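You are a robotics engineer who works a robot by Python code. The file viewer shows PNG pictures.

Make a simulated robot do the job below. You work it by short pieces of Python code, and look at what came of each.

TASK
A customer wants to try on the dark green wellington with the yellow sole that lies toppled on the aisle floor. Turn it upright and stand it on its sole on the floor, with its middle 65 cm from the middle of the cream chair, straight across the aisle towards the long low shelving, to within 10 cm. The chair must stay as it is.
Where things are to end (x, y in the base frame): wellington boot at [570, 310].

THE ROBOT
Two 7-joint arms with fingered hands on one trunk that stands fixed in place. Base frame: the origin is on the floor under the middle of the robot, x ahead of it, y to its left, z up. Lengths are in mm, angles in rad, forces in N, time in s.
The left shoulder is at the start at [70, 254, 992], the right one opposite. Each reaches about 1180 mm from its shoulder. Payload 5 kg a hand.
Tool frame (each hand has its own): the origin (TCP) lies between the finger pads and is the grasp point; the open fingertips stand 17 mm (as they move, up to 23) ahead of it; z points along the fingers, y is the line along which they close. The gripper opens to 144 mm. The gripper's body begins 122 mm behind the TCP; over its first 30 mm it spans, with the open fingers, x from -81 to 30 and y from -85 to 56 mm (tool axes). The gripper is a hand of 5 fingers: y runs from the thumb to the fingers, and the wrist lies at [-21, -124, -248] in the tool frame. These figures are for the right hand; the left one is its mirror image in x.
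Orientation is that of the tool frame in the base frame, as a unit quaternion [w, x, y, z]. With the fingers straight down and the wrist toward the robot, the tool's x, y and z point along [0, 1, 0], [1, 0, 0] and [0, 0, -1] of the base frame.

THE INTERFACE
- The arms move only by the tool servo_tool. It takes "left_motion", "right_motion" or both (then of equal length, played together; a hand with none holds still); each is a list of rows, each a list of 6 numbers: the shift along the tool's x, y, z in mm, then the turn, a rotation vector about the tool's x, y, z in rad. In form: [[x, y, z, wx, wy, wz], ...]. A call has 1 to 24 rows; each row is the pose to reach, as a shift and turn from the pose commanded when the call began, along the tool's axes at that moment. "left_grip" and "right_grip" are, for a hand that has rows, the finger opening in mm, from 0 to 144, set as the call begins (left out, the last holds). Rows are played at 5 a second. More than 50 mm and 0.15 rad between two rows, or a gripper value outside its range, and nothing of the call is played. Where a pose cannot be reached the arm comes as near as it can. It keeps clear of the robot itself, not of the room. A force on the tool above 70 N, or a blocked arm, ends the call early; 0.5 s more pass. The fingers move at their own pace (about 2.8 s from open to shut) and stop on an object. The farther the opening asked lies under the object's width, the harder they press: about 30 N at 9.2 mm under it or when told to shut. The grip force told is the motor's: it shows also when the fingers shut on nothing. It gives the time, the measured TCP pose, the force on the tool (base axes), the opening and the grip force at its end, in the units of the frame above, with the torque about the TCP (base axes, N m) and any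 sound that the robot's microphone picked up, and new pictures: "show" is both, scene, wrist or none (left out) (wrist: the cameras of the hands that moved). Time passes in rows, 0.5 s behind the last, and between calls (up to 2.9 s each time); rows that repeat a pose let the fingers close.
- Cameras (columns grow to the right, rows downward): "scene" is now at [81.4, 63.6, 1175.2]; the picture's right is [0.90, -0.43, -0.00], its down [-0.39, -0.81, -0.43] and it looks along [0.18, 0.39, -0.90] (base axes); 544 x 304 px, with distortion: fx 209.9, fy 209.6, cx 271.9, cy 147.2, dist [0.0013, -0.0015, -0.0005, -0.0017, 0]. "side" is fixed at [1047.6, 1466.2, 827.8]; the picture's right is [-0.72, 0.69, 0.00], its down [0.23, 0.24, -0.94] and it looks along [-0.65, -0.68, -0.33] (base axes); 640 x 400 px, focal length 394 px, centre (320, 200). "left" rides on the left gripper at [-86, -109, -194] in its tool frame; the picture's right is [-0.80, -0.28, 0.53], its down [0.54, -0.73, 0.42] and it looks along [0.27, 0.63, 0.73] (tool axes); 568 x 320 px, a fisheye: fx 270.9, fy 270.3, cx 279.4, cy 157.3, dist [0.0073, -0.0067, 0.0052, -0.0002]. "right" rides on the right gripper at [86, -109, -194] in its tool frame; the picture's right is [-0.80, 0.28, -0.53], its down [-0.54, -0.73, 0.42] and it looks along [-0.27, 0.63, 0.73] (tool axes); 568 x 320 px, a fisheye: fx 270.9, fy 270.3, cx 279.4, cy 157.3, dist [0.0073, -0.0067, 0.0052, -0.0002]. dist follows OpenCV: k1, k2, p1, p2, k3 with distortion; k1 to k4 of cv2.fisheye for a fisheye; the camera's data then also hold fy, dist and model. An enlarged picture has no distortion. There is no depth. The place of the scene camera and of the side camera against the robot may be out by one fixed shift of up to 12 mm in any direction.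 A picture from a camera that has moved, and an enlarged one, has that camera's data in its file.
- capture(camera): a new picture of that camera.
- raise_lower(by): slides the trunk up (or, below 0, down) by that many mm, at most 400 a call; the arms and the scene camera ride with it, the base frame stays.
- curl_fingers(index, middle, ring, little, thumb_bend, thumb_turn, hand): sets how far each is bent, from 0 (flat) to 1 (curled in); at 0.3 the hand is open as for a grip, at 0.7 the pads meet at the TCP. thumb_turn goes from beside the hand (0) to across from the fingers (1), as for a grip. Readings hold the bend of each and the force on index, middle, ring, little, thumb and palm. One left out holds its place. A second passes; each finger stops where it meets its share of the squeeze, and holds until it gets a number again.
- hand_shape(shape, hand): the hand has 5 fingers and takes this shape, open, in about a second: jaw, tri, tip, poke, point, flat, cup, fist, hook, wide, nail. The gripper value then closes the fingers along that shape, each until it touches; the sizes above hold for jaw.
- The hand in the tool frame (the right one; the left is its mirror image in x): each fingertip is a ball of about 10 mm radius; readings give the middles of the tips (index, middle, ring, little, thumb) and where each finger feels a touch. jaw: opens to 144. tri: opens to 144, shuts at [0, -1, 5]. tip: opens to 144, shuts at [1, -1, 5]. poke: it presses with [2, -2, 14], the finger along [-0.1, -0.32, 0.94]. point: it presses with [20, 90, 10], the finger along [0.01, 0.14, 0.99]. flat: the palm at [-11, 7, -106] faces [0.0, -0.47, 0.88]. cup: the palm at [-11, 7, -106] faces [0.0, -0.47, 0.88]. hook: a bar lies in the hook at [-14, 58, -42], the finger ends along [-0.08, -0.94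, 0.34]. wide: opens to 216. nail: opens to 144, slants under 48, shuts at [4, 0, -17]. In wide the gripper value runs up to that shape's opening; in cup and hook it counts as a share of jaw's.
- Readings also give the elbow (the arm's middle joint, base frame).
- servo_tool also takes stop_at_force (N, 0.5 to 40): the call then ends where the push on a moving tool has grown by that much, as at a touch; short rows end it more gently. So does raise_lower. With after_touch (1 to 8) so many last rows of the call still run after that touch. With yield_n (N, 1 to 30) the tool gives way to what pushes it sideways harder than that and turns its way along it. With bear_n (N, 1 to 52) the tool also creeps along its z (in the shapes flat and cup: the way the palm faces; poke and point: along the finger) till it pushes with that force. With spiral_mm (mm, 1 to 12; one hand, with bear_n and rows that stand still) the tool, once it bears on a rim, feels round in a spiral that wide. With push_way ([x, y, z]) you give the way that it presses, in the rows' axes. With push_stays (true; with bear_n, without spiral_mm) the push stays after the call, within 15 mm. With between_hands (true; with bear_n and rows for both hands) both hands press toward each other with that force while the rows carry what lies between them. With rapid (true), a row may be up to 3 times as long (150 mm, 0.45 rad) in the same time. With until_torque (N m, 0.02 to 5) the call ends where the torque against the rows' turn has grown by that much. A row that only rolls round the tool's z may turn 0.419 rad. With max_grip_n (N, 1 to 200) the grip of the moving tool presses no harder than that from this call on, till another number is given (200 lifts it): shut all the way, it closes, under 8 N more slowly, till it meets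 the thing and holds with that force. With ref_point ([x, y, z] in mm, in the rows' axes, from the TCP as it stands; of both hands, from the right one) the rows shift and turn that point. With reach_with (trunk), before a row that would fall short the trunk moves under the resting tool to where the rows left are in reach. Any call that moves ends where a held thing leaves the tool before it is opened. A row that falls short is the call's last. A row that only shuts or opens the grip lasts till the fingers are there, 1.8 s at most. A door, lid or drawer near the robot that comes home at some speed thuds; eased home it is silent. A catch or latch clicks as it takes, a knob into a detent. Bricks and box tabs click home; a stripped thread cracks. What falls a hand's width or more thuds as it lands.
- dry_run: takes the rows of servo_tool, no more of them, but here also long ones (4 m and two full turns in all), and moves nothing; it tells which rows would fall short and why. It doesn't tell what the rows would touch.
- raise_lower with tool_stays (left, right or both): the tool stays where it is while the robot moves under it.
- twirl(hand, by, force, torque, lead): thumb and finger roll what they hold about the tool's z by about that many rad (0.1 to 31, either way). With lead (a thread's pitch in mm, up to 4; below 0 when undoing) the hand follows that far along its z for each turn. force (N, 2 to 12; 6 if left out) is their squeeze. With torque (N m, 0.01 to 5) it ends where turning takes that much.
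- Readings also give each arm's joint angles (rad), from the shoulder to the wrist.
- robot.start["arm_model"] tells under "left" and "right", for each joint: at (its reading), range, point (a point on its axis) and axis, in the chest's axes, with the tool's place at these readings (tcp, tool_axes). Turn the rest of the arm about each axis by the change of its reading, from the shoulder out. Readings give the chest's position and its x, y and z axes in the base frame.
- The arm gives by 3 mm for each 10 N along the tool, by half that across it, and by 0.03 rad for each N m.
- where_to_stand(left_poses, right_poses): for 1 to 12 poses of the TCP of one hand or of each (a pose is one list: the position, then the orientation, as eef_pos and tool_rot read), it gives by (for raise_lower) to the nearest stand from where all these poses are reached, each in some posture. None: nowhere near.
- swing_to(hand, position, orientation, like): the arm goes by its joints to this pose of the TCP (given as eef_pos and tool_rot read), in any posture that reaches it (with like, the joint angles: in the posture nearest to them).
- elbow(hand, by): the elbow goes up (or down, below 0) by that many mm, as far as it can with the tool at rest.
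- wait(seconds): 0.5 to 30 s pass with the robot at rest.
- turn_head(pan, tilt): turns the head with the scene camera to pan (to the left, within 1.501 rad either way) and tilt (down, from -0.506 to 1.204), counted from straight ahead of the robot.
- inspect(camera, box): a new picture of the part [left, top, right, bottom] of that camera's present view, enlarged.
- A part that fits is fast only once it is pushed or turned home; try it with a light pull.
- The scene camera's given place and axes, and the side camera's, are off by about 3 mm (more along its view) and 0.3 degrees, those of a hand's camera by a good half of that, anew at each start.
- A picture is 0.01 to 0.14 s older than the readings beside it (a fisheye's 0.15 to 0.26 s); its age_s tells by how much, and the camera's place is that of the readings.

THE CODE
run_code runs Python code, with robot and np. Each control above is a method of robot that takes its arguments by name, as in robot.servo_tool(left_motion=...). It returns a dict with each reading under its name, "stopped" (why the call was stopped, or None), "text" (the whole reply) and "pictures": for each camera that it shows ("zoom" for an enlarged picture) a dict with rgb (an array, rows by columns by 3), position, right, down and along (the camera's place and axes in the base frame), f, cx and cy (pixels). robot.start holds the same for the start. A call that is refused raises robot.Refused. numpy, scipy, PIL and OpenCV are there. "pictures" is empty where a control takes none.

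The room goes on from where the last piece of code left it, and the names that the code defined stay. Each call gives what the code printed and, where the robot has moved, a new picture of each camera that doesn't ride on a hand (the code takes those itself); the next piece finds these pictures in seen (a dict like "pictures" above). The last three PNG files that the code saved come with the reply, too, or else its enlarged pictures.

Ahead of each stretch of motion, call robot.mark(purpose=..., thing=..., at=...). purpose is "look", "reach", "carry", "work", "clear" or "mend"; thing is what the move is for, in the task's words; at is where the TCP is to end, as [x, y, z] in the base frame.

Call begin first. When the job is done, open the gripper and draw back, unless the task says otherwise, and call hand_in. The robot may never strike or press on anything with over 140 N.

Request:
begin()

```text
The code runs in /workdir/runs/start0.
clock: 0.0
left_eef_pos: [377.3, 515.6, 348.9]
left_tool_rot: [0.0, 0.707, 0.707, -0.001]
left_ft_force: [0.0, 0.1, 0.3]
left_moment: [0.01, 0.0, -0.02]
left_finger_gap: 143.7
left_finger_force: 0.1
left_shape: jaw
left_bend: [0.3, 0.3, 0.3, 0.3, 0.3, 0.97]
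left_finger forces: [0.0, 0.1, 0.0, 0.0, 0.0, 0.0]
left_fingertips: [[-8.3, 81.2, 4.7], [16.7, 82.4, 5.9], [39.0, 82.9, 0.0], [61.1, 79.5, -26.6], [0.4, -82.9, 3.3]]
left_joint angles: [-0.89, 0.906, 0.213, 2.086, 0.443, -0.583, 0.522]
left_elbow: [-127.6, 625.1, 789.4]
right_eef_pos: [595.7, 79.6, 285.5]
right_tool_rot: [0.0, 0.706, 0.708, -0.001]
right_ft_force: [0.2, -0.7, 0.7]
right_moment: [0.05, 0.01, 0.01]
right_finger_gap: 143.7
right_finger_force: 0.1
right_shape: jaw
right_bend: [0.3, 0.3, 0.3, 0.3, 0.3, 0.97]
right_finger forces: [0.0, 0.1, 0.1, 0.0, 0.0, 0.0]
right_fingertips: [[9.2, 81.8, 4.7], [-16.6, 82.9, 6.8], [-39.6, 83.5, 0.3], [-60.7, 79.9, -26.2], [0.1, -83.2, 3.2]]
right_joint angles: [0.243, 0.124, -0.93, 1.585, -0.264, -1.253, 0.998]
right_elbow: [201.0, -283.5, 543.4]
trunk travel left (down, up): [-89.0, 851.0]
chest position: [1.4, 1.7, 991.0]
chest axes: [[1.0, -0.0002, -0.0024], [0.0002, 1.0, -0.0025], [0.0024, 0.0025, 1.0]]
head pan, tilt: [1.129, 1.119]
at 0 s; pictures: scene, side
```

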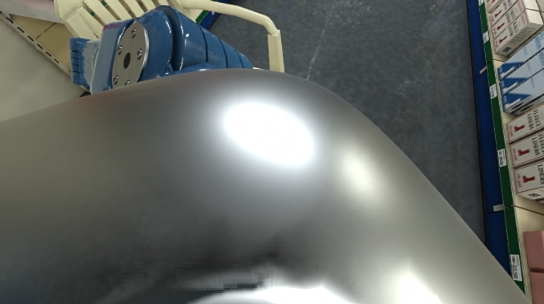

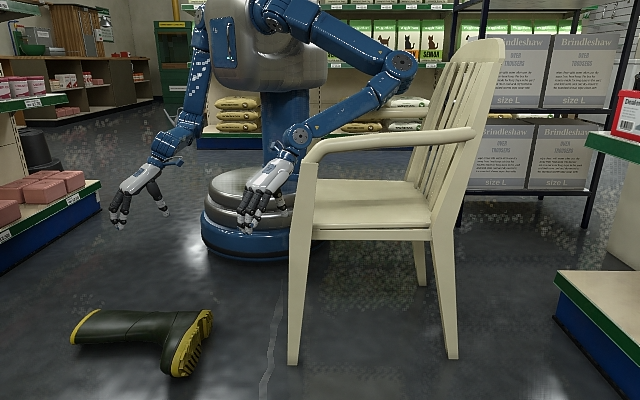

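```python
import json
for k,v in robot.start.items():
    if k not in ('pictures','text'):
        print(k, v)
for k,p in robot.start['pictures'].items():
    print(k,{a:(b if a!='rgb' else b.shape) for a,b in p.items()})
r=robot.inspect(camera='side',box=[50,280,240,398])
print(r['text'])
print({a:(b if a!='rgb' else b.shape) for a,b in r['pictures']['zoom'].items()})
```

```text
stopped None
clock 0.0
left_eef_pos [377.3, 515.6, 348.9]
left_tool_rot [0.0, 0.707, 0.707, -0.001]
left_ft_force [0.0, 0.1, 0.3]
left_moment [0.01, 0.0, -0.02]
left_finger_gap 143.7
left_finger_force 0.1
left_shape jaw
left_bend [0.3, 0.3, 0.3, 0.3, 0.3, 0.97]
left_finger forces [0.0, 0.1, 0.0, 0.0, 0.0, 0.0]
left_fingertips [[-8.3, 81.2, 4.7], [16.7, 82.4, 5.9], [39.0, 82.9, 0.0], [61.1, 79.5, -26.6], [0.4, -82.9, 3.3]]
left_joint angles [-0.89, 0.906, 0.213, 2.086, 0.443, -0.583, 0.522]
left_elbow [-127.6, 625.1, 789.4]
right_eef_pos [595.7, 79.6, 285.5]
right_tool_rot [0.0, 0.706, 0.708, -0.001]
right_ft_force [0.2, -0.7, 0.7]
right_moment [0.05, 0.01, 0.01]
right_finger_gap 143.7
right_finger_force 0.1
right_shape jaw
right_bend [0.3, 0.3, 0.3, 0.3, 0.3, 0.97]
right_finger forces [0.0, 0.1, 0.1, 0.0, 0.0, 0.0]
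right_fingertips [[9.2, 81.8, 4.7], [-16.6, 82.9, 6.8], [-39.6, 83.5, 0.3], [-60.7, 79.9, -26.2], [0.1, -83.2, 3.2]]
right_joint angles [0.243, 0.124, -0.93, 1.585, -0.264, -1.253, 0.998]
right_elbow [201.0, -283.5, 543.4]
trunk travel left (down, up) [-89.0, 851.0]
chest position [1.4, 1.7, 991.0]
chest axes [[1.0, -0.0002, -0.0024], [0.0002, 1.0, -0.0025], [0.0024, 0.0025, 1.0]]
head pan, tilt [1.129, 1.119]
arm_model {'left': {'at': [-0.88959, 0.90565, 0.21241, 2.08532, 0.44331, -0.58259, 0.52185], 'range': [[-1.15192, 2.96706], [-0.40143, 2.56563], [-2.56563, 2.56563], [0.03491, 2.51327], [-2.86234, 2.86234], [-2.00713, 2.00713], [-3.00197, 3.00197]], 'point': [[67.6, 169.2, 1.0], [67.6, 251.2, 1.2], [0.5, 361.8, -53.2], [-130.1, 624.5, -203.2], [-9.5, 613.2, -278.6], [250.4, 533.0, -389.5], [283.7, 533.2, -433.3]], 'axis': [[0.0, -1.0, -0.0025], [0.6315, 0.002, -0.7753], [0.4786, -0.7878, 0.3878], [-0.4632, -0.6017, -0.6506], [-0.8849, 0.273, 0.3775], [-0.3972, -0.8656, -0.3051], [-0.6049, -0.0031, 0.7963]], 'slides': [False, False, False, False, False, False, False], 'tcp': [375.7, 512.7, -637.3], 'tool_axes': [[0.0003, 1.0, 0.0041], [1.0, -0.0003, 0.0038], [0.0038, 0.0041, -1.0]]}, 'right': {'at': [0.24243, 0.12322, -0.93096, 1.58528, -0.26407, -1.25227, 0.9978], 'range': [[-1.15192, 2.96706], [-0.40143, 2.56563], [-2.56563, 2.56563], [0.03491, 2.51327], [-2.86234, 2.86234], [-2.00713, 2.00713], [-3.00197, 3.00197]], 'point': [[67.6, -174.2, 0.2], [67.6, -256.2, -0.1], [101.4, -273.1, -135.3], [201.5, -284.6, -449.0], [293.1, -178.2, -473.8], [469.2, 56.2, -454.7], [502.5, 56.3, -498.5]], 'axis': [[0.0, -1.0, -0.0025], [-0.9702, 0.0006, -0.2424], [0.2406, -0.1205, -0.9631], [0.7605, -0.5932, 0.2642], [0.5995, 0.7977, 0.0651], [0.6691, -0.5442, 0.5061], [0.6048, 0.003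, -0.7964]], 'slides': [False, False, False, False, False, False, False], 'tcp': [594.5, 78.4, -702.4], 'tool_axes': [[0.0002, 1.0, 0.0039], [1.0, -0.0002, 0.0038], [0.0038, 0.0039, -1.0]]}}
scene {'position': array([  81.4,   63.6, 1175.2]), 'right': array([ 0.9041, -0.4274, -0.0011]), 'down': array([-0.3856, -0.8146, -0.4333]), 'along': array([ 0.1843,  0.3922, -0.9012]), 'f': 209.9, 'cx': 271.9, 'cy': 147.2, 'fy': 209.6, 'dist': array([ 0.0013, -0.0015, -0.0005, -0.0017,  0.    ]), 'model': 'radial', 'age_s': 0.072, 'rgb': (304, 544, 3)}
right {'position': array([489.6, 164.7, 479.7]), 'right': array([ 0.2845, -0.7964,  0.5337]), 'down': array([-0.7257, -0.5427, -0.423 ]), 'along': array([ 0.6265, -0.267 , -0.7323]), 'f': 270.9, 'cx': 279.4, 'cy': 157.3, 'fy': 270.3, 'dist': array([ 0.0073, -0.0067,  0.0052, -0.0002]), 'model': 'fisheye', 'age_s': 0.189, 'rgb': (320, 568, 3)}
left {'position': array([269.8, 429.2, 543.4]), 'right': array([-0.2844, -0.7963, -0.534 ]), 'down': array([-0.7262,  0.5425, -0.4223]), 'along': array([ 0.626 ,  0.2677, -0.7325]), 'f': 270.9, 'cx': 279.4, 'cy': 157.3, 'fy': 270.3, 'dist': array([ 0.0073, -0.0067,  0.0052, -0.0002]), 'model': 'fisheye', 'age_s': 0.183, 'rgb': (320, 568, 3)}
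side {'position': array([1047.6, 1466.2,  827.8]), 'right': array([-0.7237,  0.6901,  0.    ]), 'down': array([ 0.2269,  0.238 , -0.9444]), 'along': array([-0.6517, -0.6835, -0.3288]), 'f': 394.3, 'cx': 320.0, 'cy': 200.0, 'age_s': 0.082, 'rgb': (400, 640, 3)}
3.37 times; it has an f, cx and cy of its own
{'position': array([1047.6, 1466.2,  827.8]), 'right': array([-0.7237,  0.6901,  0.    ]), 'down': array([ 0.2269,  0.238 , -0.9444]), 'along': array([-0.6517, -0.6835, -0.3288]), 'f': 1328.0, 'cx': 909.5, 'cy': -268.2, 'age_s': 0.082, 'rgb': (400, 640, 3)}
at 0 s; pictures: 002_zoom.png
```

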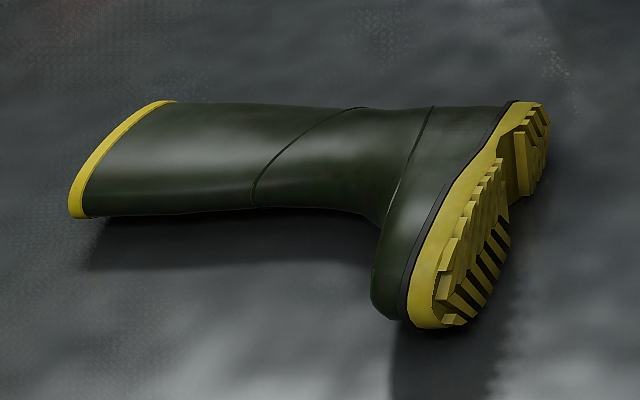

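```python
from PIL import Image
pl=robot.capture(camera='left')['pictures']['left']
pr=robot.capture(camera='right')['pictures']['right']
def save(p,n,s=2):
    im=Image.fromarray(p['rgb']); im=im.resize((im.width*s,im.height*s),Image.LANCZOS); im.save(n)
save(pl,'l.png'); save(pr,'r.png')
side0=robot.start['pictures']['side']; save(side0,'s.png')
zs=r['pictures']['zoom']
```

```text
at 0 s; pictures: l.png, r.png, s.png
```

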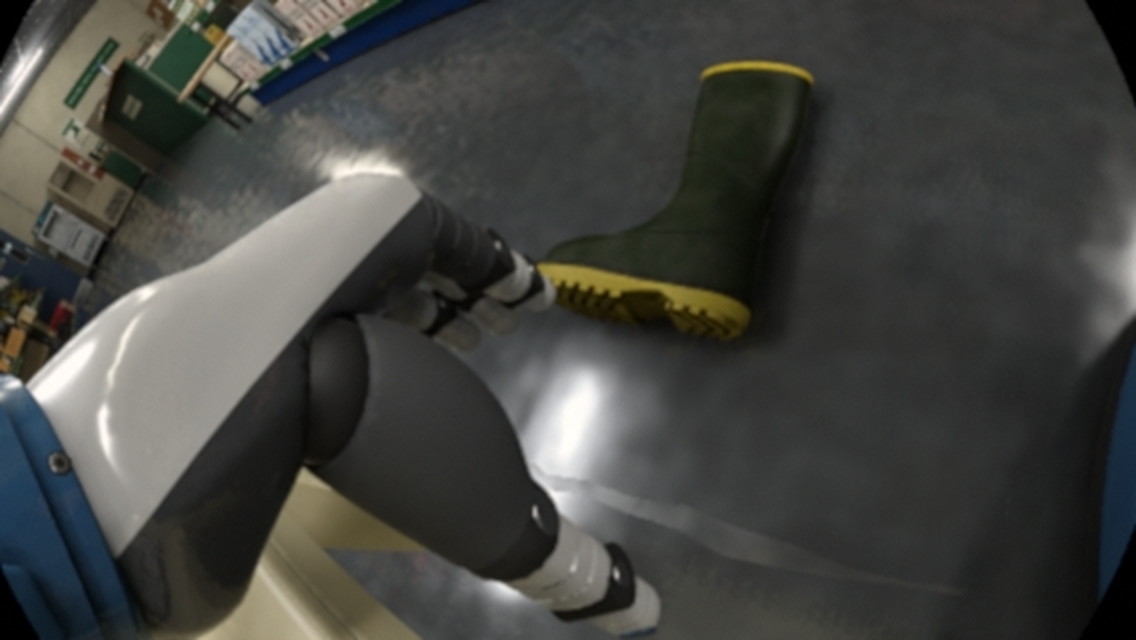

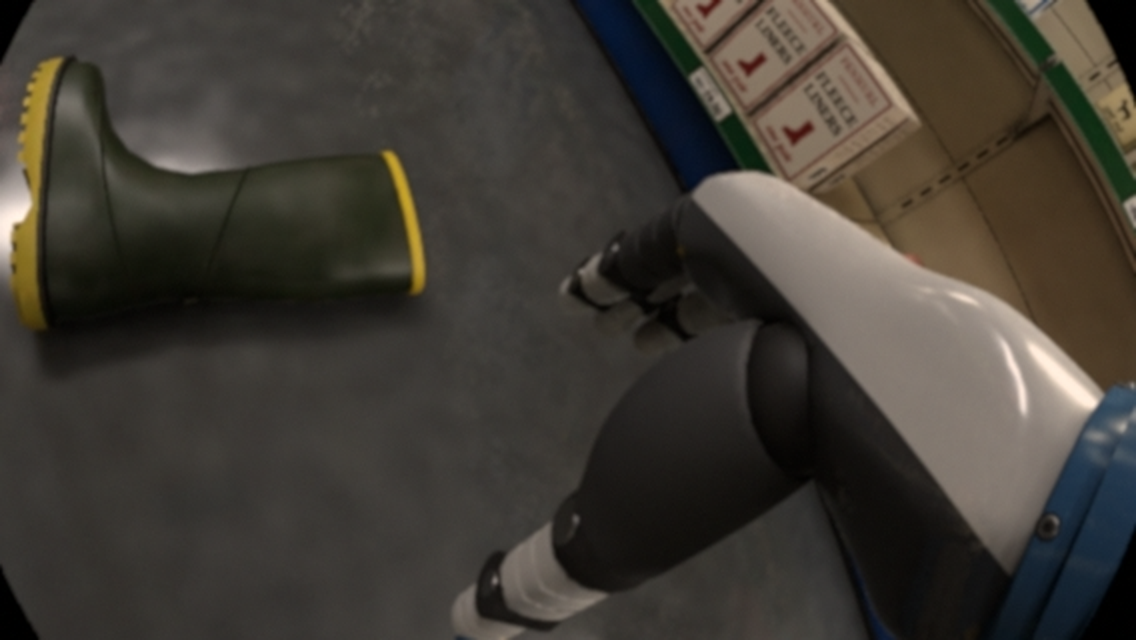

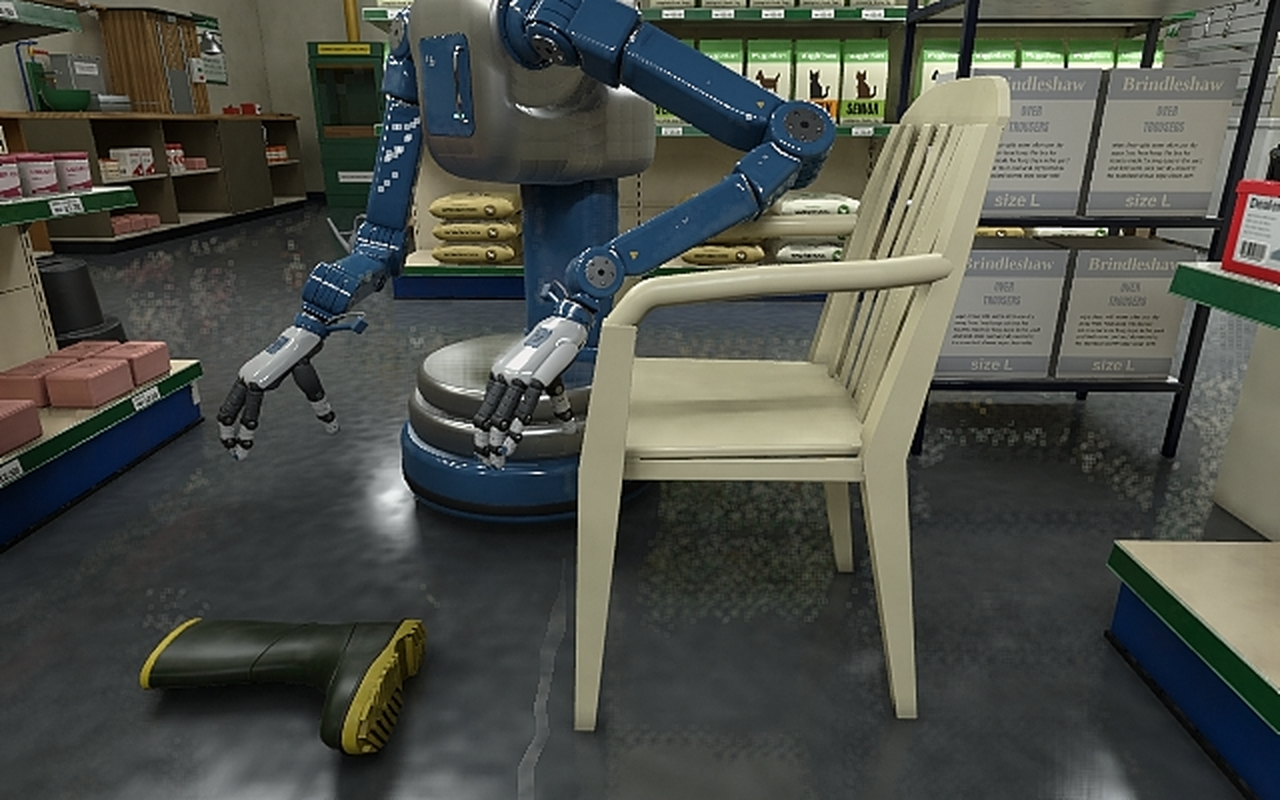

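```python
import cv2
from scipy.spatial.transform import Rotation as Rot
np.set_printoptions(precision=1,suppress=True)
def ray(p,u,v):
    f=p['f'];fy=p.get('fy',f)
    K=np.array([[f,0,p['cx']],[0,fy,p['cy']],[0,0,1.]])
    pt=np.array([[[u,v]]],float)
    if p.get('model')=='fisheye':
        x=(u-p['cx'])/f;y=(v-p['cy'])/fy; td=np.hypot(x,y); th=td; k=p['dist']
        for _ in range(20):
            th=td/(1+k[0]*th**2+k[1]*th**4+k[2]*th**6+k[3]*th**8)
        d=np.array([np.sin(th)*x/max(td,1e-9),np.sin(th)*y/max(td,1e-9),np.cos(th)])
    elif p.get('model')=='radial':
        x,y=cv2.undistortPoints(pt,K,np.array(p['dist'],float))[0,0]; d=np.array([x,y,1])
    else:
        d=np.array([(u-p['cx'])/f,(v-p['cy'])/fy,1])
    w=d[0]*np.array(p['right'])+d[1]*np.array(p['down'])+d[2]*np.array(p['along'])
    return np.array(p['position'],float),w/np.linalg.norm(w)
def atz(p,u,v,z=0):
    o,d=ray(p,u,v); return o+d*(z-o[2])/d[2]
def proj(p,P):
    P=np.atleast_2d(P)-np.array(p['position'])
    x=P@p['right'];y=P@p['down'];z=P@p['along']
    f=p['f'];fy=p.get('fy',f)
    if p.get('model')=='fisheye':
        rr=np.hypot(x,y);th=np.arctan2(rr,z);k=p['dist']
        td=th*(1+k[0]*th**2+k[1]*th**4+k[2]*th**6+k[3]*th**8)
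        return np.c_[p['cx']+f*td*x/rr,p['cy']+fy*td*y/rr]
    return np.c_[p['cx']+f*x/z,p['cy']+fy*y/z]
def tri(rays):
    A=np.zeros((3,3));b=np.zeros(3)
    for o,d in rays:
        M=np.eye(3)-np.outer(d,d);A+=M;b+=M@o
    X=np.linalg.solve(A,b)
    return X,[round(float(np.linalg.norm(np.cross(X-o,d))),1) for o,d in rays]
h=lambda u,v:(u/2-0.25,v/2-0.25)
print('chair feet')
for uv in [(585,730),(905,718),(843,572)]:
    print(atz(side0,*h(*uv)))
print('shelf')
for uv in [(0,550),(203,420)]:
    print(atz(side0,*h(*uv)))
for uv in [(573,0),(683,190),(830,520),(870,635)]:
    print(atz(pr,*h(*uv)))
print('base', atz(side0,*h(500,522)),atz(side0,*h(415,490)))
print('boot right cam')
for n,uv in dict(topfront=(388,151),topback=(418,295),heel=(35,330),toe=(60,57),ankf=(190,174),ankb=(190,300),mf=(290,160),mb=(290,297)).items():
    print(n,atz(pr,*h(*uv),z=50))
print('boot left cam')
for n,uv in dict(topfront=(700,76),topback=(814,80),heel=(748,320),toe=(538,268),ankf=(680,185),ankb=(772,205)).items():
    print(n,atz(pl,*h(*uv),z=50))
print('side')
for n,uv in dict(topfront=(72,212),topback=(170,101),heel=(535,103),toe=(425,328)).items():
    print(n,atz(zs,*uv,z=50))
zl=robot.inspect(camera='left',box=[250,20,430,180])['pictures']['zoom']
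zr=robot.inspect(camera='right',box=[0,15,230,185])['pictures']['zoom']
```

```text
chair feet
[468.6 742.3   0. ]
[ 110.  1050.3    0. ]
[-173.8  761.8    0. ]
shelf
[1013.5 -488.    -0. ]
[  472.6 -1026.6     0. ]
[1705.3  238.3    0. ]
[1314.5 -144.5    0. ]
[ 862.  -592.5    0. ]
[ 692.7 -767.     0. ]
base [196.2 122.7   0. ] [ 252. -155.   -0.]
boot right cam
topfront [913.9 263.2  50. ]
topback [779.  147.8  50. ]
heel [542.8 407.1  50. ]
toe [762.8 642.   50. ]
ankf [745.8 399.3  50. ]
ankb [646.7 312.4  50. ]
mf [826.8 334.3  50. ]
mb [702.7 243.4  50. ]
boot left cam
topfront [920.9 268.1  50. ]
topback [779.4 161.2  50. ]
heel [543.5 420.7  50. ]
toe [782.3 613.3  50. ]
ankf [757.3 395.3  50. ]
ankb [649.1 323.8  50. ]
side
topfront [916.2 267.9  50. ]
topback [803.5 148.8  50. ]
heel [543.5 401.3  50. ]
toe [752.3 610.2  50. ]
at 0 s; pictures: 005_zoom.png, 006_zoom.png
```

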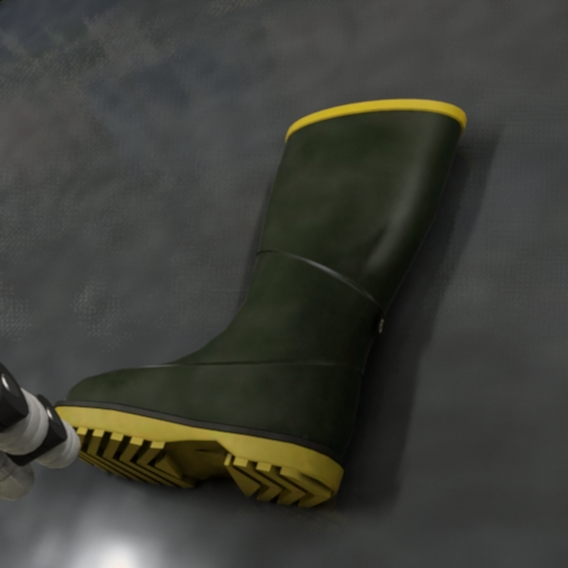

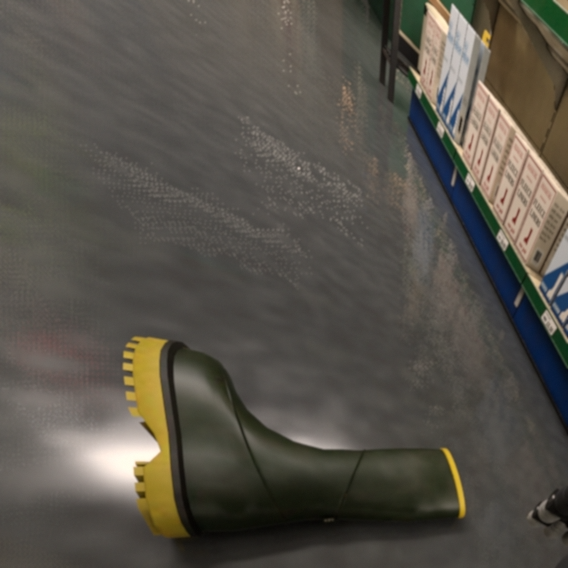

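```python
robot.mark(purpose='look',thing='wellington boot',at=[377,516,349])
r=robot.turn_head(pan=0.55,tilt=1.0)
print(r['text'])
sc=r['pictures']['scene']; save(sc,'sc.png',2)
zc=robot.inspect(camera='side',box=[230,10,520,230])['pictures']['zoom']; save(zc,'zc.png',2)
```

```text
clock: 1.4
left_eef_pos: [377.5, 515.6, 349.1]
left_tool_rot: [0.0, 0.707, 0.707, -0.001]
left_ft_force: [-0.4, -0.5, -0.5]
left_moment: [-0.02, -0.01, 0.01]
left_finger_gap: 143.7
left_finger_force: 0.2
left_shape: jaw
left_bend: [0.3, 0.3, 0.3, 0.3, 0.3, 0.97]
left_finger forces: [0.1, 0.0, 0.1, 0.1, 0.0, 0.1]
left_fingertips: [[-8.3, 81.2, 4.7], [16.7, 82.4, 5.9], [39.0, 82.9, 0.0], [61.1, 79.5, -26.6], [0.4, -82.9, 3.3]]
left_joint angles: [-0.89, 0.908, 0.211, 2.086, 0.445, -0.583, 0.522]
left_elbow: [-127.6, 625.1, 789.4]
right_eef_pos: [596.0, 79.9, 285.4]
right_tool_rot: [0.0, 0.706, 0.708, -0.001]
right_ft_force: [0.0, 0.9, 0.4]
right_moment: [0.01, 0.04, -0.01]
right_finger_gap: 143.7
right_finger_force: 0.3
right_shape: jaw
right_bend: [0.3, 0.3, 0.3, 0.3, 0.3, 0.97]
right_finger forces: [0.0, 0.1, 0.0, 0.1, 0.0, 0.0]
right_fingertips: [[9.2, 81.8, 4.7], [-16.6, 82.9, 6.8], [-39.6, 83.5, 0.3], [-60.7, 79.9, -26.2], [0.1, -83.2, 3.2]]
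right_joint angles: [0.243, 0.122, -0.93, 1.583, -0.264, -1.253, 0.997]
right_elbow: [207.9, -283.9, 542.8]
trunk travel left (down, up): [-89.0, 851.0]
chest position: [1.5, 1.7, 991.0]
chest axes: [[1.0, 0.0, -0.0024], [0.0, 1.0, -0.0025], [0.0024, 0.0025, 1.0]]
head pan, tilt: [0.548, 1.002]
at 1 s; pictures: scene, side, sc.png, zc.png
```

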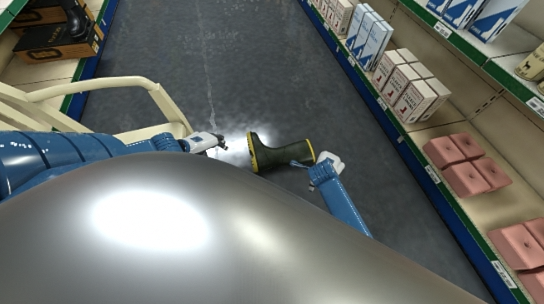

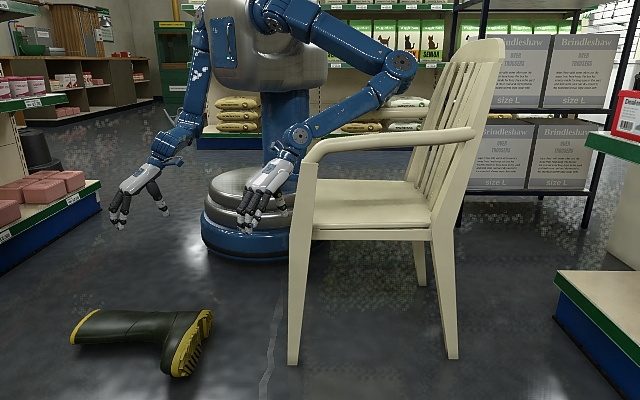

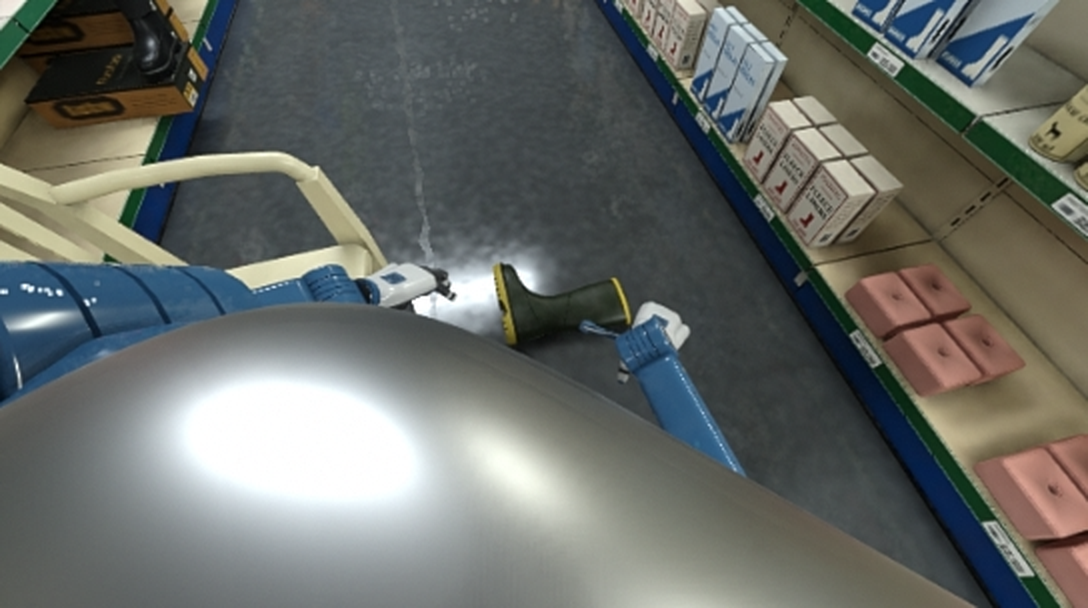

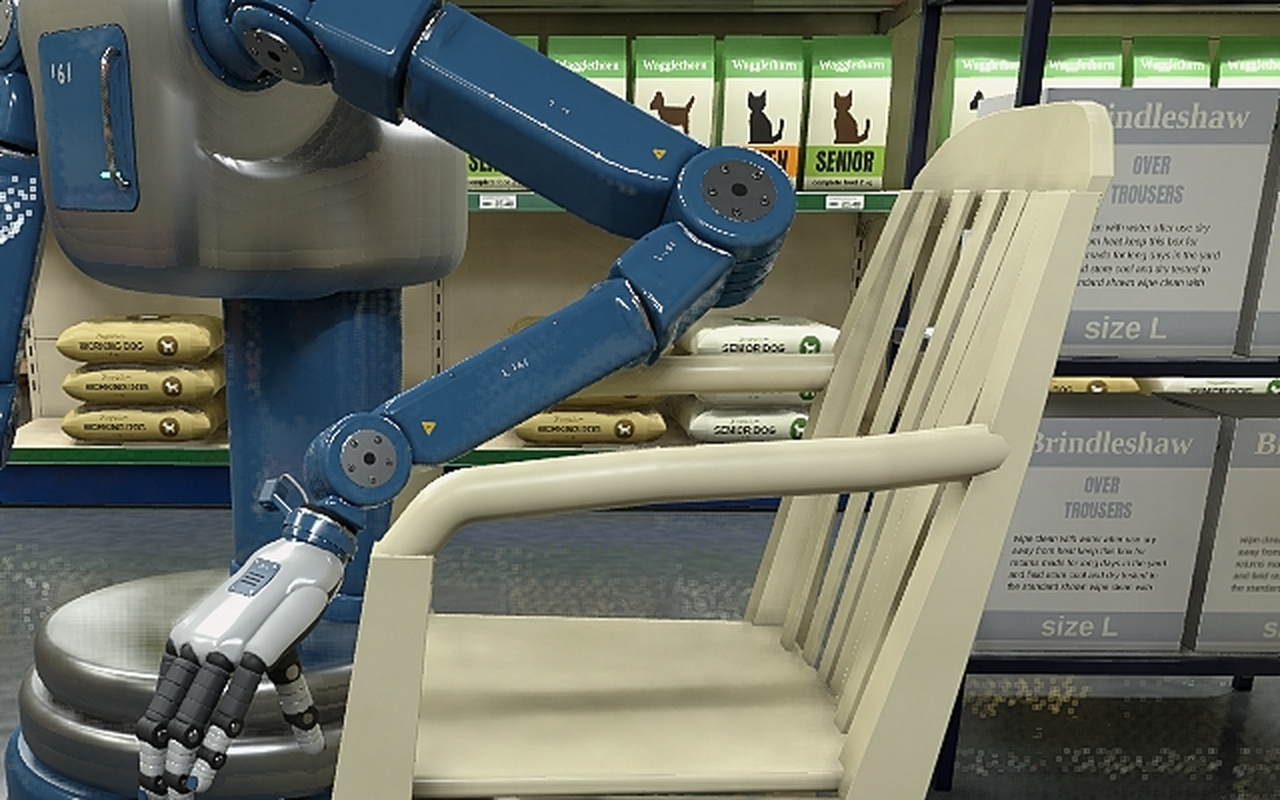

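```python
print('post top', tri([ray(sc,*h(312,172)),ray(zc,*h(400,550))]))
print('arm back end', tri([ray(sc,*h(58,196)),ray(zc,*h(1000,450))]))
print('arm bend', tri([ray(sc,*h(280,162)),ray(zc,*h(455,500))]))
s0=robot.start['pictures']['scene']
print('post top s0', tri([ray(s0,274,33),ray(zc,*h(400,550))]))
for z in (600,630,660,690):
    print(z,atz(zc,*h(830,372),z=z),atz(zc,*h(670,375),z=z),atz(zc,*h(600,388),z=z))
for z in (400,420,440):
    print('seat',z,atz(zc,*h(430,615),z=z),atz(zc,*h(750,622),z=z),atz(zc,*h(420,775),z=z),atz(zc,*h(840,770),z=z))
for uv in [(257,570),(300,530),(330,550),(420,550),(265,565)]:
    o,d=ray(pl,*h(*uv)); print(uv,d)
zsc=robot.inspect(camera='scene',box=[235,115,335,185])['pictures']['zoom']
zl2=robot.inspect(camera='left',box=[100,220,260,320])['pictures']['zoom']
print(robot.dry_run(left_motion=[[0,100,0,0,0,0]]))
```

```text
post top (array([435.8, 782.6, 605.8]), [2.5, 2.5])
arm back end (array([ 134.6, 1036.9,  664.5]), [4.5, 4.5])
arm bend (array([406.4, 808.7, 640. ]), [1.0, 1.0])
post top s0 (array([427.7, 776.9, 604.3]), [0.2, 0.2])
600 [-682.9  409.2  600. ] [-500.7  281.6  600. ] [-331.7  304.6  600. ]
630 [-455.   548.4  630. ] [-296.8  437.6  630. ] [-150.   457.6  630. ]
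660 [-227.1  687.6  660. ] [-92.9 593.6 660. ] [ 31.6 610.6 660. ]
690 [  0.8 826.8 690. ] [111.  749.6 690. ] [213.3 763.5 690. ]
seat 400 [ 35.7 388.6 400. ] [-190.3  640.8  400. ] [347.5 708.8 400. ] [102.1 928.6 400. ]
seat 420 [ 83. 439. 420.] [-132.4  679.4  420. ] [380.2 744.2 420. ] [146.3 953.8 420. ]
seat 440 [130.3 489.4 440. ] [-74.5 718.  440. ] [412.9 779.6 440. ] [190.5 978.9 440. ]
(257, 570) [ 0.3  0.8 -0.5]
(300, 530) [ 0.4  0.8 -0.5]
(330, 550) [ 0.3  0.8 -0.6]
(420, 550) [ 0.3  0.7 -0.7]
(265, 565) [ 0.3  0.8 -0.5]
{'stopped': None, 'text': 'every row is in reach\nleft fingertips at the last pose, as now bent (base frame): [[558.0, 505.0, 346.0], [559.0, 530.0, 345.0], [560.0, 553.0, 351.0], [557.0, 575.0, 378.0], [394.0, 514.0, 347.0]]', 'every row is in reach': '', 'left fingertips at the last pose, as now bent (base frame)': [[558.0, 505.0, 346.0], [559.0, 530.0, 345.0], [560.0, 553.0, 351.0], [557.0, 575.0, 378.0], [394.0, 514.0, 347.0]], 'pictures': {}}
at 1 s; pictures: scene, side, 010_zoom.png, 011_zoom.png
```

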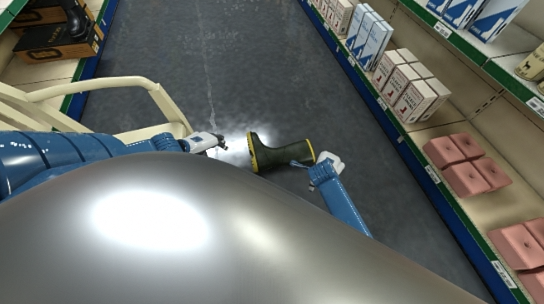

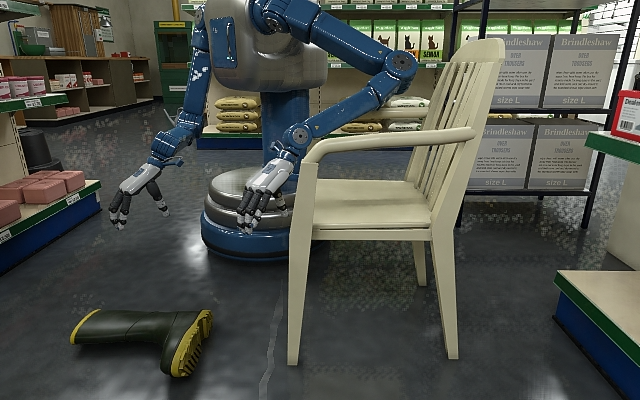

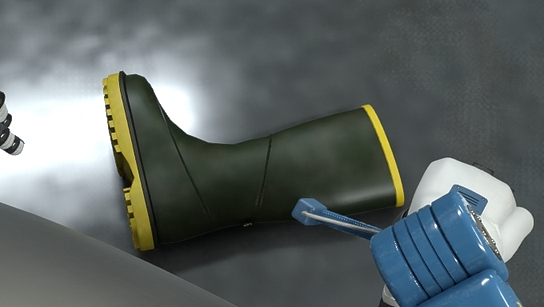

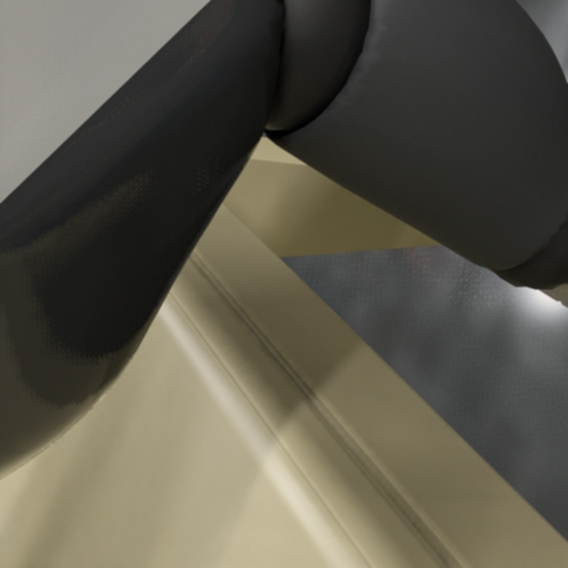

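```python
polys={
'zs':(zs,[(68,208),(72,185),(92,152),(122,122),(155,101),(175,101),(230,103),(300,108),(355,107),(390,110),(432,106),(503,106),(515,100),(538,103),(550,122),(548,150),(535,193),(510,205),(510,245),(495,290),(468,324),(440,329),(418,329),(408,320),(388,319),(372,302),(372,270),(381,230),(362,214),(320,208),(255,207),(170,211),(88,219),(73,218)]),
'zl':(zl,[(286,136),(292,124),(330,107),(390,99),(440,101),(462,110),(467,123),(455,160),(430,220),(400,280),(383,318),(368,360),(360,410),(352,445),(343,470),(338,492),(322,505),(298,506),(250,497),(228,475),(188,488),(140,481),(100,468),(76,452),(55,405),(67,399),(75,385),(105,372),(170,363),(205,348),(228,326),(247,295),(257,254),(268,200),(280,165)]),
'zr':(zr,[(133,337),(165,339),(185,345),(210,356),(226,372),(240,402),(265,428),(295,444),(330,450),(365,450),(410,448),(445,448),(455,462),(463,490),(466,515),(460,518),(400,519),(330,521),(270,527),(225,533),(190,535),(183,538),(155,535),(143,522),(136,495),(134,465),(158,452),(145,425),(130,412),(123,378),(124,350)]),
'zsc':(zsc,[(103,80),(112,73),(125,71),(138,74),(150,84),(160,107),(175,125),(195,138),(220,144),(245,141),(272,133),(310,121),(362,107),(368,104),(378,118),(393,152),(402,180),(404,205),(396,207),(350,214),(300,219),(250,223),(215,231),(185,241),(158,246),(150,251),(135,249),(127,215),(123,188),(115,160),(108,120)]),
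}
masks={}
for k,(p,pg) in polys.items():
    m=np.zeros(p['rgb'].shape[:2],np.uint8); cv2.fillPoly(m,[np.array(pg,np.int32)],1); masks[k]=cv2.dilate(m,np.ones((3,3),np.uint8))
ang=np.radians(44.0)
T=np.array([np.cos(ang),np.sin(ang),0]);U=np.array([np.sin(ang),-np.cos(ang),0]);Z=np.array([0,0,1.])
O=np.array([543,410,0.])
uu,tt,zz=np.meshgrid(np.arange(-50,420,3.),np.arange(-50,350,3.),np.arange(0,160,3.),indexing='ij')
P=O+uu.reshape(-1,1)*U+tt.reshape(-1,1)*T+zz.reshape(-1,1)*Z
ok=np.ones(len(P),bool)
for k,(p,pg) in polys.items():
    q=np.round(proj(p,P)).astype(int);H,W=masks[k].shape
    ins=(q[:,0]>=0)&(q[:,0]<W)&(q[:,1]>=0)&(q[:,1]<H)
    v=np.zeros(len(P),bool); v[ins]=masks[k][q[ins,1],q[ins,0]]>0; ok&=v
V=ok.reshape(uu.shape)
import matplotlib; matplotlib.use('Agg'); import matplotlib.pyplot as plt
fig,ax=plt.subplots(3,4,figsize=(16,11))
ax=ax.ravel()
ax[0].imshow((V*zz).max(2).T,origin='lower',extent=[-50,420,-50,350]);ax[0].grid()
for a,u_ in zip(ax[1:],[0,15,40,80,120,150,180,210,250,300,345]):
    i=int((u_+50)/3); a.imshow(V[i].T,origin='lower',extent=[-50,350,0,160]);a.set_title(str(u_));a.grid()
    if V[i].any(): print(u_,tt[i][V[i]].min(),tt[i][V[i]].max(),zz[i][V[i]].min(),zz[i][V[i]].max())
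plt.tight_layout();plt.savefig('hull.png',dpi=80)
```

```text
Traceback (most recent call last):
  File "code6", line 21, in <module>
    import matplotlib; matplotlib.use('Agg'); import matplotlib.pyplot as plt
    ^^^^^^^^^^^^^^^^^
ModuleNotFoundError: No module named 'matplotlib'
at 1 s; pictures: none, as the robot has not moved
```

```python
tiles=[]
for u_ in [0,15,40,80,120,150,165,180,210,250,300,345]:
    i=int((u_+50)/3)
    im=np.repeat((V[i].T[::-1]*200).astype(np.uint8)[:,:,None],3,2); im=cv2.resize(im,None,fx=3,fy=3,interpolation=cv2.INTER_NEAREST)
    for g in range(0,400,50): im[:,g]=(255,0,0) if g==50 else (0,90,200)
    for g in range(0,160,50): im[161-g,:]=(0,90,200)
    cv2.putText(im,str(u_),(300,20),0,0.6,(255,255,0),2); tiles.append(im)
    if V[i].any(): print(u_,tt[i][V[i]].min(),tt[i][V[i]].max(),zz[i][V[i]].min(),zz[i][V[i]].max())
g=np.vstack([np.hstack(tiles[i:i+3]) for i in range(0,12,3)])
Image.fromarray(g).save('hull.png')
top=((V*zz).max(2).T[::-1]*1.6).astype(np.uint8); top=cv2.resize(top,None,fx=6,fy=6,interpolation=cv2.INTER_NEAREST)
top=cv2.applyColorMap(top,cv2.COLORMAP_JET)
top[:,::100]=255; top[::-100,:]=255
Image.fromarray(top[:,:,::-1]).save('top.png')
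```

```text
0 4.0 289.0 0.0 147.0
15 4.0 289.0 0.0 159.0
40 7.0 280.0 0.0 135.0
80 10.0 214.0 0.0 120.0
120 13.0 151.0 0.0 111.0
150 13.0 142.0 0.0 108.0
165 10.0 139.0 0.0 108.0
180 10.0 139.0 0.0 108.0
210 7.0 145.0 0.0 111.0
250 4.0 148.0 0.0 117.0
300 -2.0 154.0 0.0 120.0
345 -2.0 160.0 0.0 87.0
at 1 s; pictures: hull.png, top.png
```

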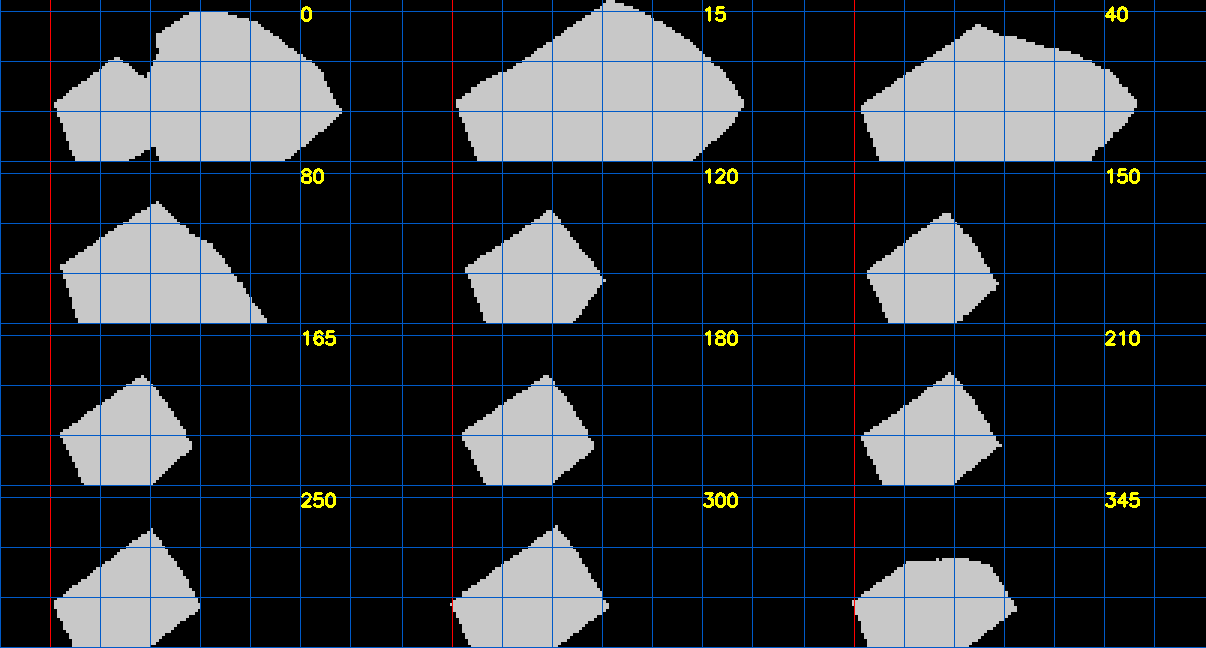

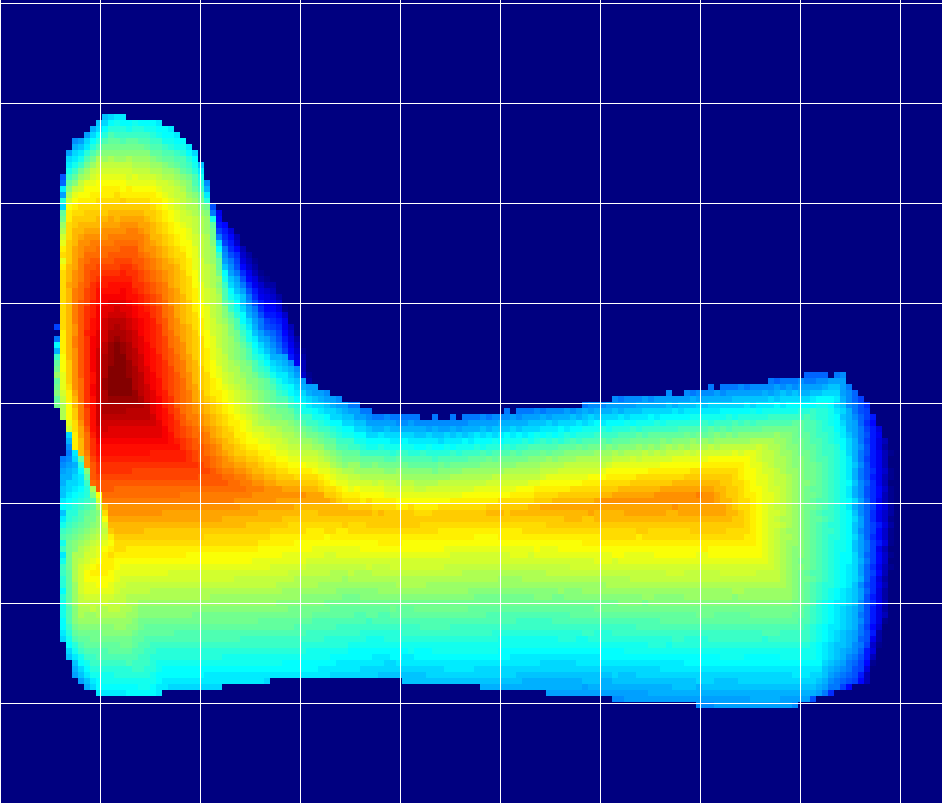

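```python
AM=robot.start['arm_model']
def fk(side,q,dz=0):
    m=AM[side];R=np.eye(3);p=np.zeros(3);pts=[];axs=[]
    for i in range(7):
        a=np.array(m['axis'][i]);a/=np.linalg.norm(a);c=np.array(m['point'][i])
        pts.append(R@c+p);axs.append(R@a)
        Ri=Rot.from_rotvec(a*(q[i]-m['at'][i])).as_matrix()
        p=R@(c-Ri@c)+p;R=R@Ri
    tcp=R@np.array(m['tcp'])+p;Rt=R@np.array(m['tool_axes']).T
    C=np.array([[1.0,0,-0.0024],[0,1,-0.0025],[0.0024,0.0025,1]]).T;c0=np.array([1.5,1.7,991+dz])
    return C@tcp+c0,C@Rt,np.array(pts)@C.T+c0,np.array(axs)@C.T
def jac(side,q,dz=0):
    p,R,pts,axs=fk(side,q,dz)
    return p,R,pts,np.vstack([np.cross(axs,p-pts).T/300,axs.T])
def ik(side,q,P,R,dz=0,n=100,qref=None,k=0.0):
    q=np.array(q,float);rg=np.array(AM[side]['range'])
    for _ in range(n):
        p,Rc,pts,J=jac(side,q,dz)
        e=np.r_[(P-p)/300,Rot.from_matrix(R@Rc.T).as_rotvec()]
        Jp=J.T@np.linalg.inv(J@J.T+1e-3*np.eye(6));dq=Jp@e
        if qref is not None: dq+=k*(np.eye(7)-Jp@J)@(qref-q)
        dq*=min(1,0.2/max(abs(dq).max(),1e-9));q=np.clip(q+dq,rg[:,0]+.02,rg[:,1]-.02)
        if qref is None and np.linalg.norm(e)<1e-4:break
    return q,np.linalg.norm(e[:3])*300,np.linalg.norm(e[3:])
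# chair: capsules
nearA=np.array([[462,745,0],[432,780,605],[406,809,640],[300,900,655],[135,1037,665]],float)
cn=np.array([0.70,0.714,0]);cmid=(np.array([110,1050,0])+np.array([-174,762,0]))/2-cn*15
farA=nearA-2*((nearA-cmid)@cn)[:,None]*cn
print('far arm',farA)
def seg(a,b,n=15): return np.linspace(a,b,n)
chair=np.vstack([seg(A[i],A[i+1]) for A in (nearA,farA) for i in range(4)]+[seg(np.array([430,770,z]),np.array([*(farA[1,:2]+[10,-10]),z]),25) for z in (370,410)]+[seg(np.array([110-0.0,1040,z])+np.array([-.71,.7,0])*(z-665)*.25,np.array([-190,735,z])+np.array([-.71,.7,0])*(z-665)*.25,20) for z in (665,760,860,930)])
def armpts(side,q,dz=0):
    p,R,pts,_=fk(side,q,dz)
    a=np.vstack([seg(pts[2],pts[3],10),seg(pts[3],pts[4],4),seg(pts[4],pts[5],10),seg(pts[5],p+R@[20,-10,-100],6)])
    rad=np.r_[np.full(10,60),np.full(4,60),np.full(10,48),np.full(6,50)]
    s=1 if side=='left' else -1
    ex=np.array([[-86*s,-109,-194],[0,-90,0],[20*s,95,0],[65*s,90,-25],[20*s,70,-70]])@R.T+p
    return np.vstack([a,ex]),np.r_[rad,25,15,15,15,35]
def clr(q,dz=0):
    a,rad=armpts('left',q,dz)
    return (np.linalg.norm(a[:,None]-chair[None],axis=2).min(1)-rad-22).min()
q0=np.array(r['left_joint angles'])
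print(fk('left',q0)[0],fk('left',q0)[2],clr(q0))
def pickR(th,lean):
    Rb=Rot.from_rotvec(U*0).as_matrix()
    t=T*np.cos(lean)+Z*np.sin(lean); n=Z*np.cos(lean)-T*np.sin(lean)
    z=-(np.cos(th)*n+np.sin(th)*U); return np.c_[np.cross(t,z),t,z]
def placeR(th,a):
    y=np.array([-np.sin(a),np.cos(a),0]);z=np.array([np.cos(a)*np.cos(th),np.sin(a)*np.cos(th),-np.sin(th)]);return np.c_[np.cross(y,z),y,z]
def quat(R):
    x,y,z,w=Rot.from_matrix(R).as_quat();return [float(w),float(x),float(y),float(z)]
np.set_printoptions(precision=2,suppress=True)
G=O+155*U+76*T+36*Z;print('G',G)
for th in (0,10,15,20,25,30):
    R=pickR(np.radians(th),np.radians(5))
    w=robot.where_to_stand(left_poses=[list(map(float,G))+quat(R)])
    print(th,w['text'])
    for dz in (0,-45,-85):
        q,e1,e2=ik('left',[0.3,0.5,0,1,0,0,0],G,R,dz); print('   ',dz,q,round(e1,1),fk('left',q,dz)[2][3])
```

```text
far arm [[ 117.8  393.9    0. ]
 [  82.2  423.2  605. ]
 [  52.7  448.7  640. ]
 [ -40.4  552.8  655. ]
 [-180.6  715.1  665. ]]
[375.3 512.  351.4] [[  69.1  170.9  991.4]
 [  69.1  252.9  991.4]
 [   2.1  363.6  937.1]
 [-128.5  626.3  787.2]
 [  -8.2  614.5  711.4]
 [ 251.1  533.4  599.7]
 [ 284.2  533.4  555.8]] 2.9909881579487347
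G [705.34 351.3   36.  ]
0 by: None
    0 [ 0.77 -0.21  2.16  0.55 -1.    0.25 -0.51] 0.0 [377.65 186.18 644.18]
    -45 [ 0.83 -0.35  2.03  0.85 -1.43  0.13  0.06] 0.0 [391.22 120.96 631.68]
    -85 [ 0.39 -0.38  0.91  1.03 -1.07 -0.39  0.61] 3.0 [257.04 104.39 502.87]
10 by: None
    0 [ 0.71 -0.06  2.54  0.16 -0.82  0.58 -1.19] 0.8 [353.11 243.42 617.96]
    -45 [ 0.95 -0.23  2.51  0.71 -1.13  0.4  -0.76] 0.0 [428.46 166.7  657.19]
    -85 [ 0.46 -0.38  0.94  0.92 -1.52 -0.49  0.9 ] 7.3 [284.19 105.11 516.39]
15 by: None
    0 [ 0.76 -0.1   2.51  0.25 -0.78  0.62 -1.24] 19.9 [372.58 226.65 634.43]
    -45 [ 0.93 -0.2   2.55  0.6  -0.96  0.51 -1.03] 0.0 [422.47 177.19 647.05]
    -85 [ 0.51 -0.38  1.    0.84 -1.74 -0.55  1.02] 4.6 [302.35 106.13 526.57]
20 by: None
    0 [ 0.78 -0.11  2.51  0.25 -0.75  0.7  -1.33] 34.8 [376.9  222.5  638.48]
    -45 [ 0.87 -0.17  2.55  0.43 -0.8   0.66 -1.27] 0.0 [405.99 192.51 625.35]
    -85 [ 0.54 -0.36  1.01  0.74 -1.89 -0.64  1.12] 0.0 [317.45 115.08 532.85]
25 by: None
    0 [ 0.79 -0.12  2.52  0.25 -0.72  0.78 -1.4 ] 49.5 [380.1  218.11 641.71]
    -45 [ 0.82 -0.14  2.52  0.27 -0.69  0.8  -1.43] 9.6 [389.15 207.46 606.23]
    -85 [ 0.57 -0.31  0.95  0.61 -1.96 -0.77  1.2 ] 0.0 [332.29 136.56 535.71]
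30 by: None
    0 [ 0.8  -0.13  2.52  0.25 -0.71  0.85 -1.46] 64.4 [382.33 213.66 644.19]
    -45 [ 0.82 -0.14  2.53  0.25 -0.68  0.88 -1.5 ] 26.7 [390.25 205.47 607.55]
    -85 [ 0.63 -0.23  0.9   0.38 -2.02 -0.91  1.3 ] 0.0 [359.46 172.86 546.54]
at 1 s; pictures: scene, side
```

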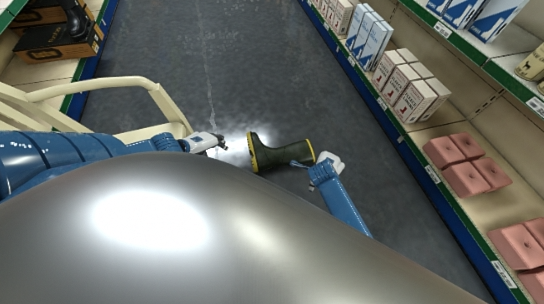

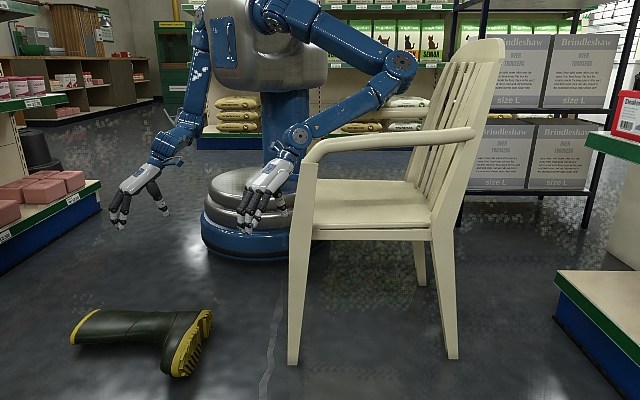

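```python
def wts(P,R,side='left'):
    return robot.where_to_stand(**{side+'_poses':[list(map(float,P))+quat(R)]})['text']
print(wts(r['left_eef_pos'],Rot.from_quat([.707,.707,0,0]).as_matrix()))
for z in (36,60,100,150,250):
    print(z,[wts([G[0],G[1],z],pickR(np.radians(th),np.radians(5))) for th in (0,15)])
def cur(side,rd):
    w,x,y,z=rd[side+'_tool_rot'];return np.array(rd[side+'_eef_pos'],float),Rot.from_quat([x,y,z,w]).as_matrix()
def rel(P0,R0,P,R):
    return [float(v) for v in np.r_[R0.T@(P-P0),Rot.from_matrix(R0.T@R).as_rotvec()]]
P0,R0=cur('left',r)
for th in (0,15):
    R=pickR(np.radians(th),np.radians(5))
    print(robot.dry_run(left_motion=[rel(P0,R0,G+[0,0,z],R) for z in (300,200,150,100,60,30,0)])['text'])
```

```text
by: 0.0
36 ['by: None', 'by: None']
60 ['by: None', 'by: None']
100 ['by: 0.0', 'by: None']
150 ['by: 0.0', 'by: 0.0']
250 ['by: 0.0', 'by: 0.0']
every row is in reach
left fingertips at the last pose, as now bent (base frame): [[770.0, 400.0, 40.0], [753.0, 419.0, 39.0], [738.0, 436.0, 45.0], [718.0, 448.0, 72.0], [646.0, 293.0, 27.0]]
left hand would fall short: row 7 (row 7: the arm is stretched; short by 13.0 mm and 0.0 rad; the last pose is in reach with the trunk moved by -50.0 mm; with reach_with the robot looks for a place from which the rows are in reach)
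left fingertips at the last pose, as now bent (base frame): [[769.0, 401.0, 38.0], [752.0, 419.0, 43.0], [738.0, 434.0, 55.0], [724.0, 440.0, 86.0], [645.0, 293.0, 27.0]]
at 1 s; pictures: scene, side
```

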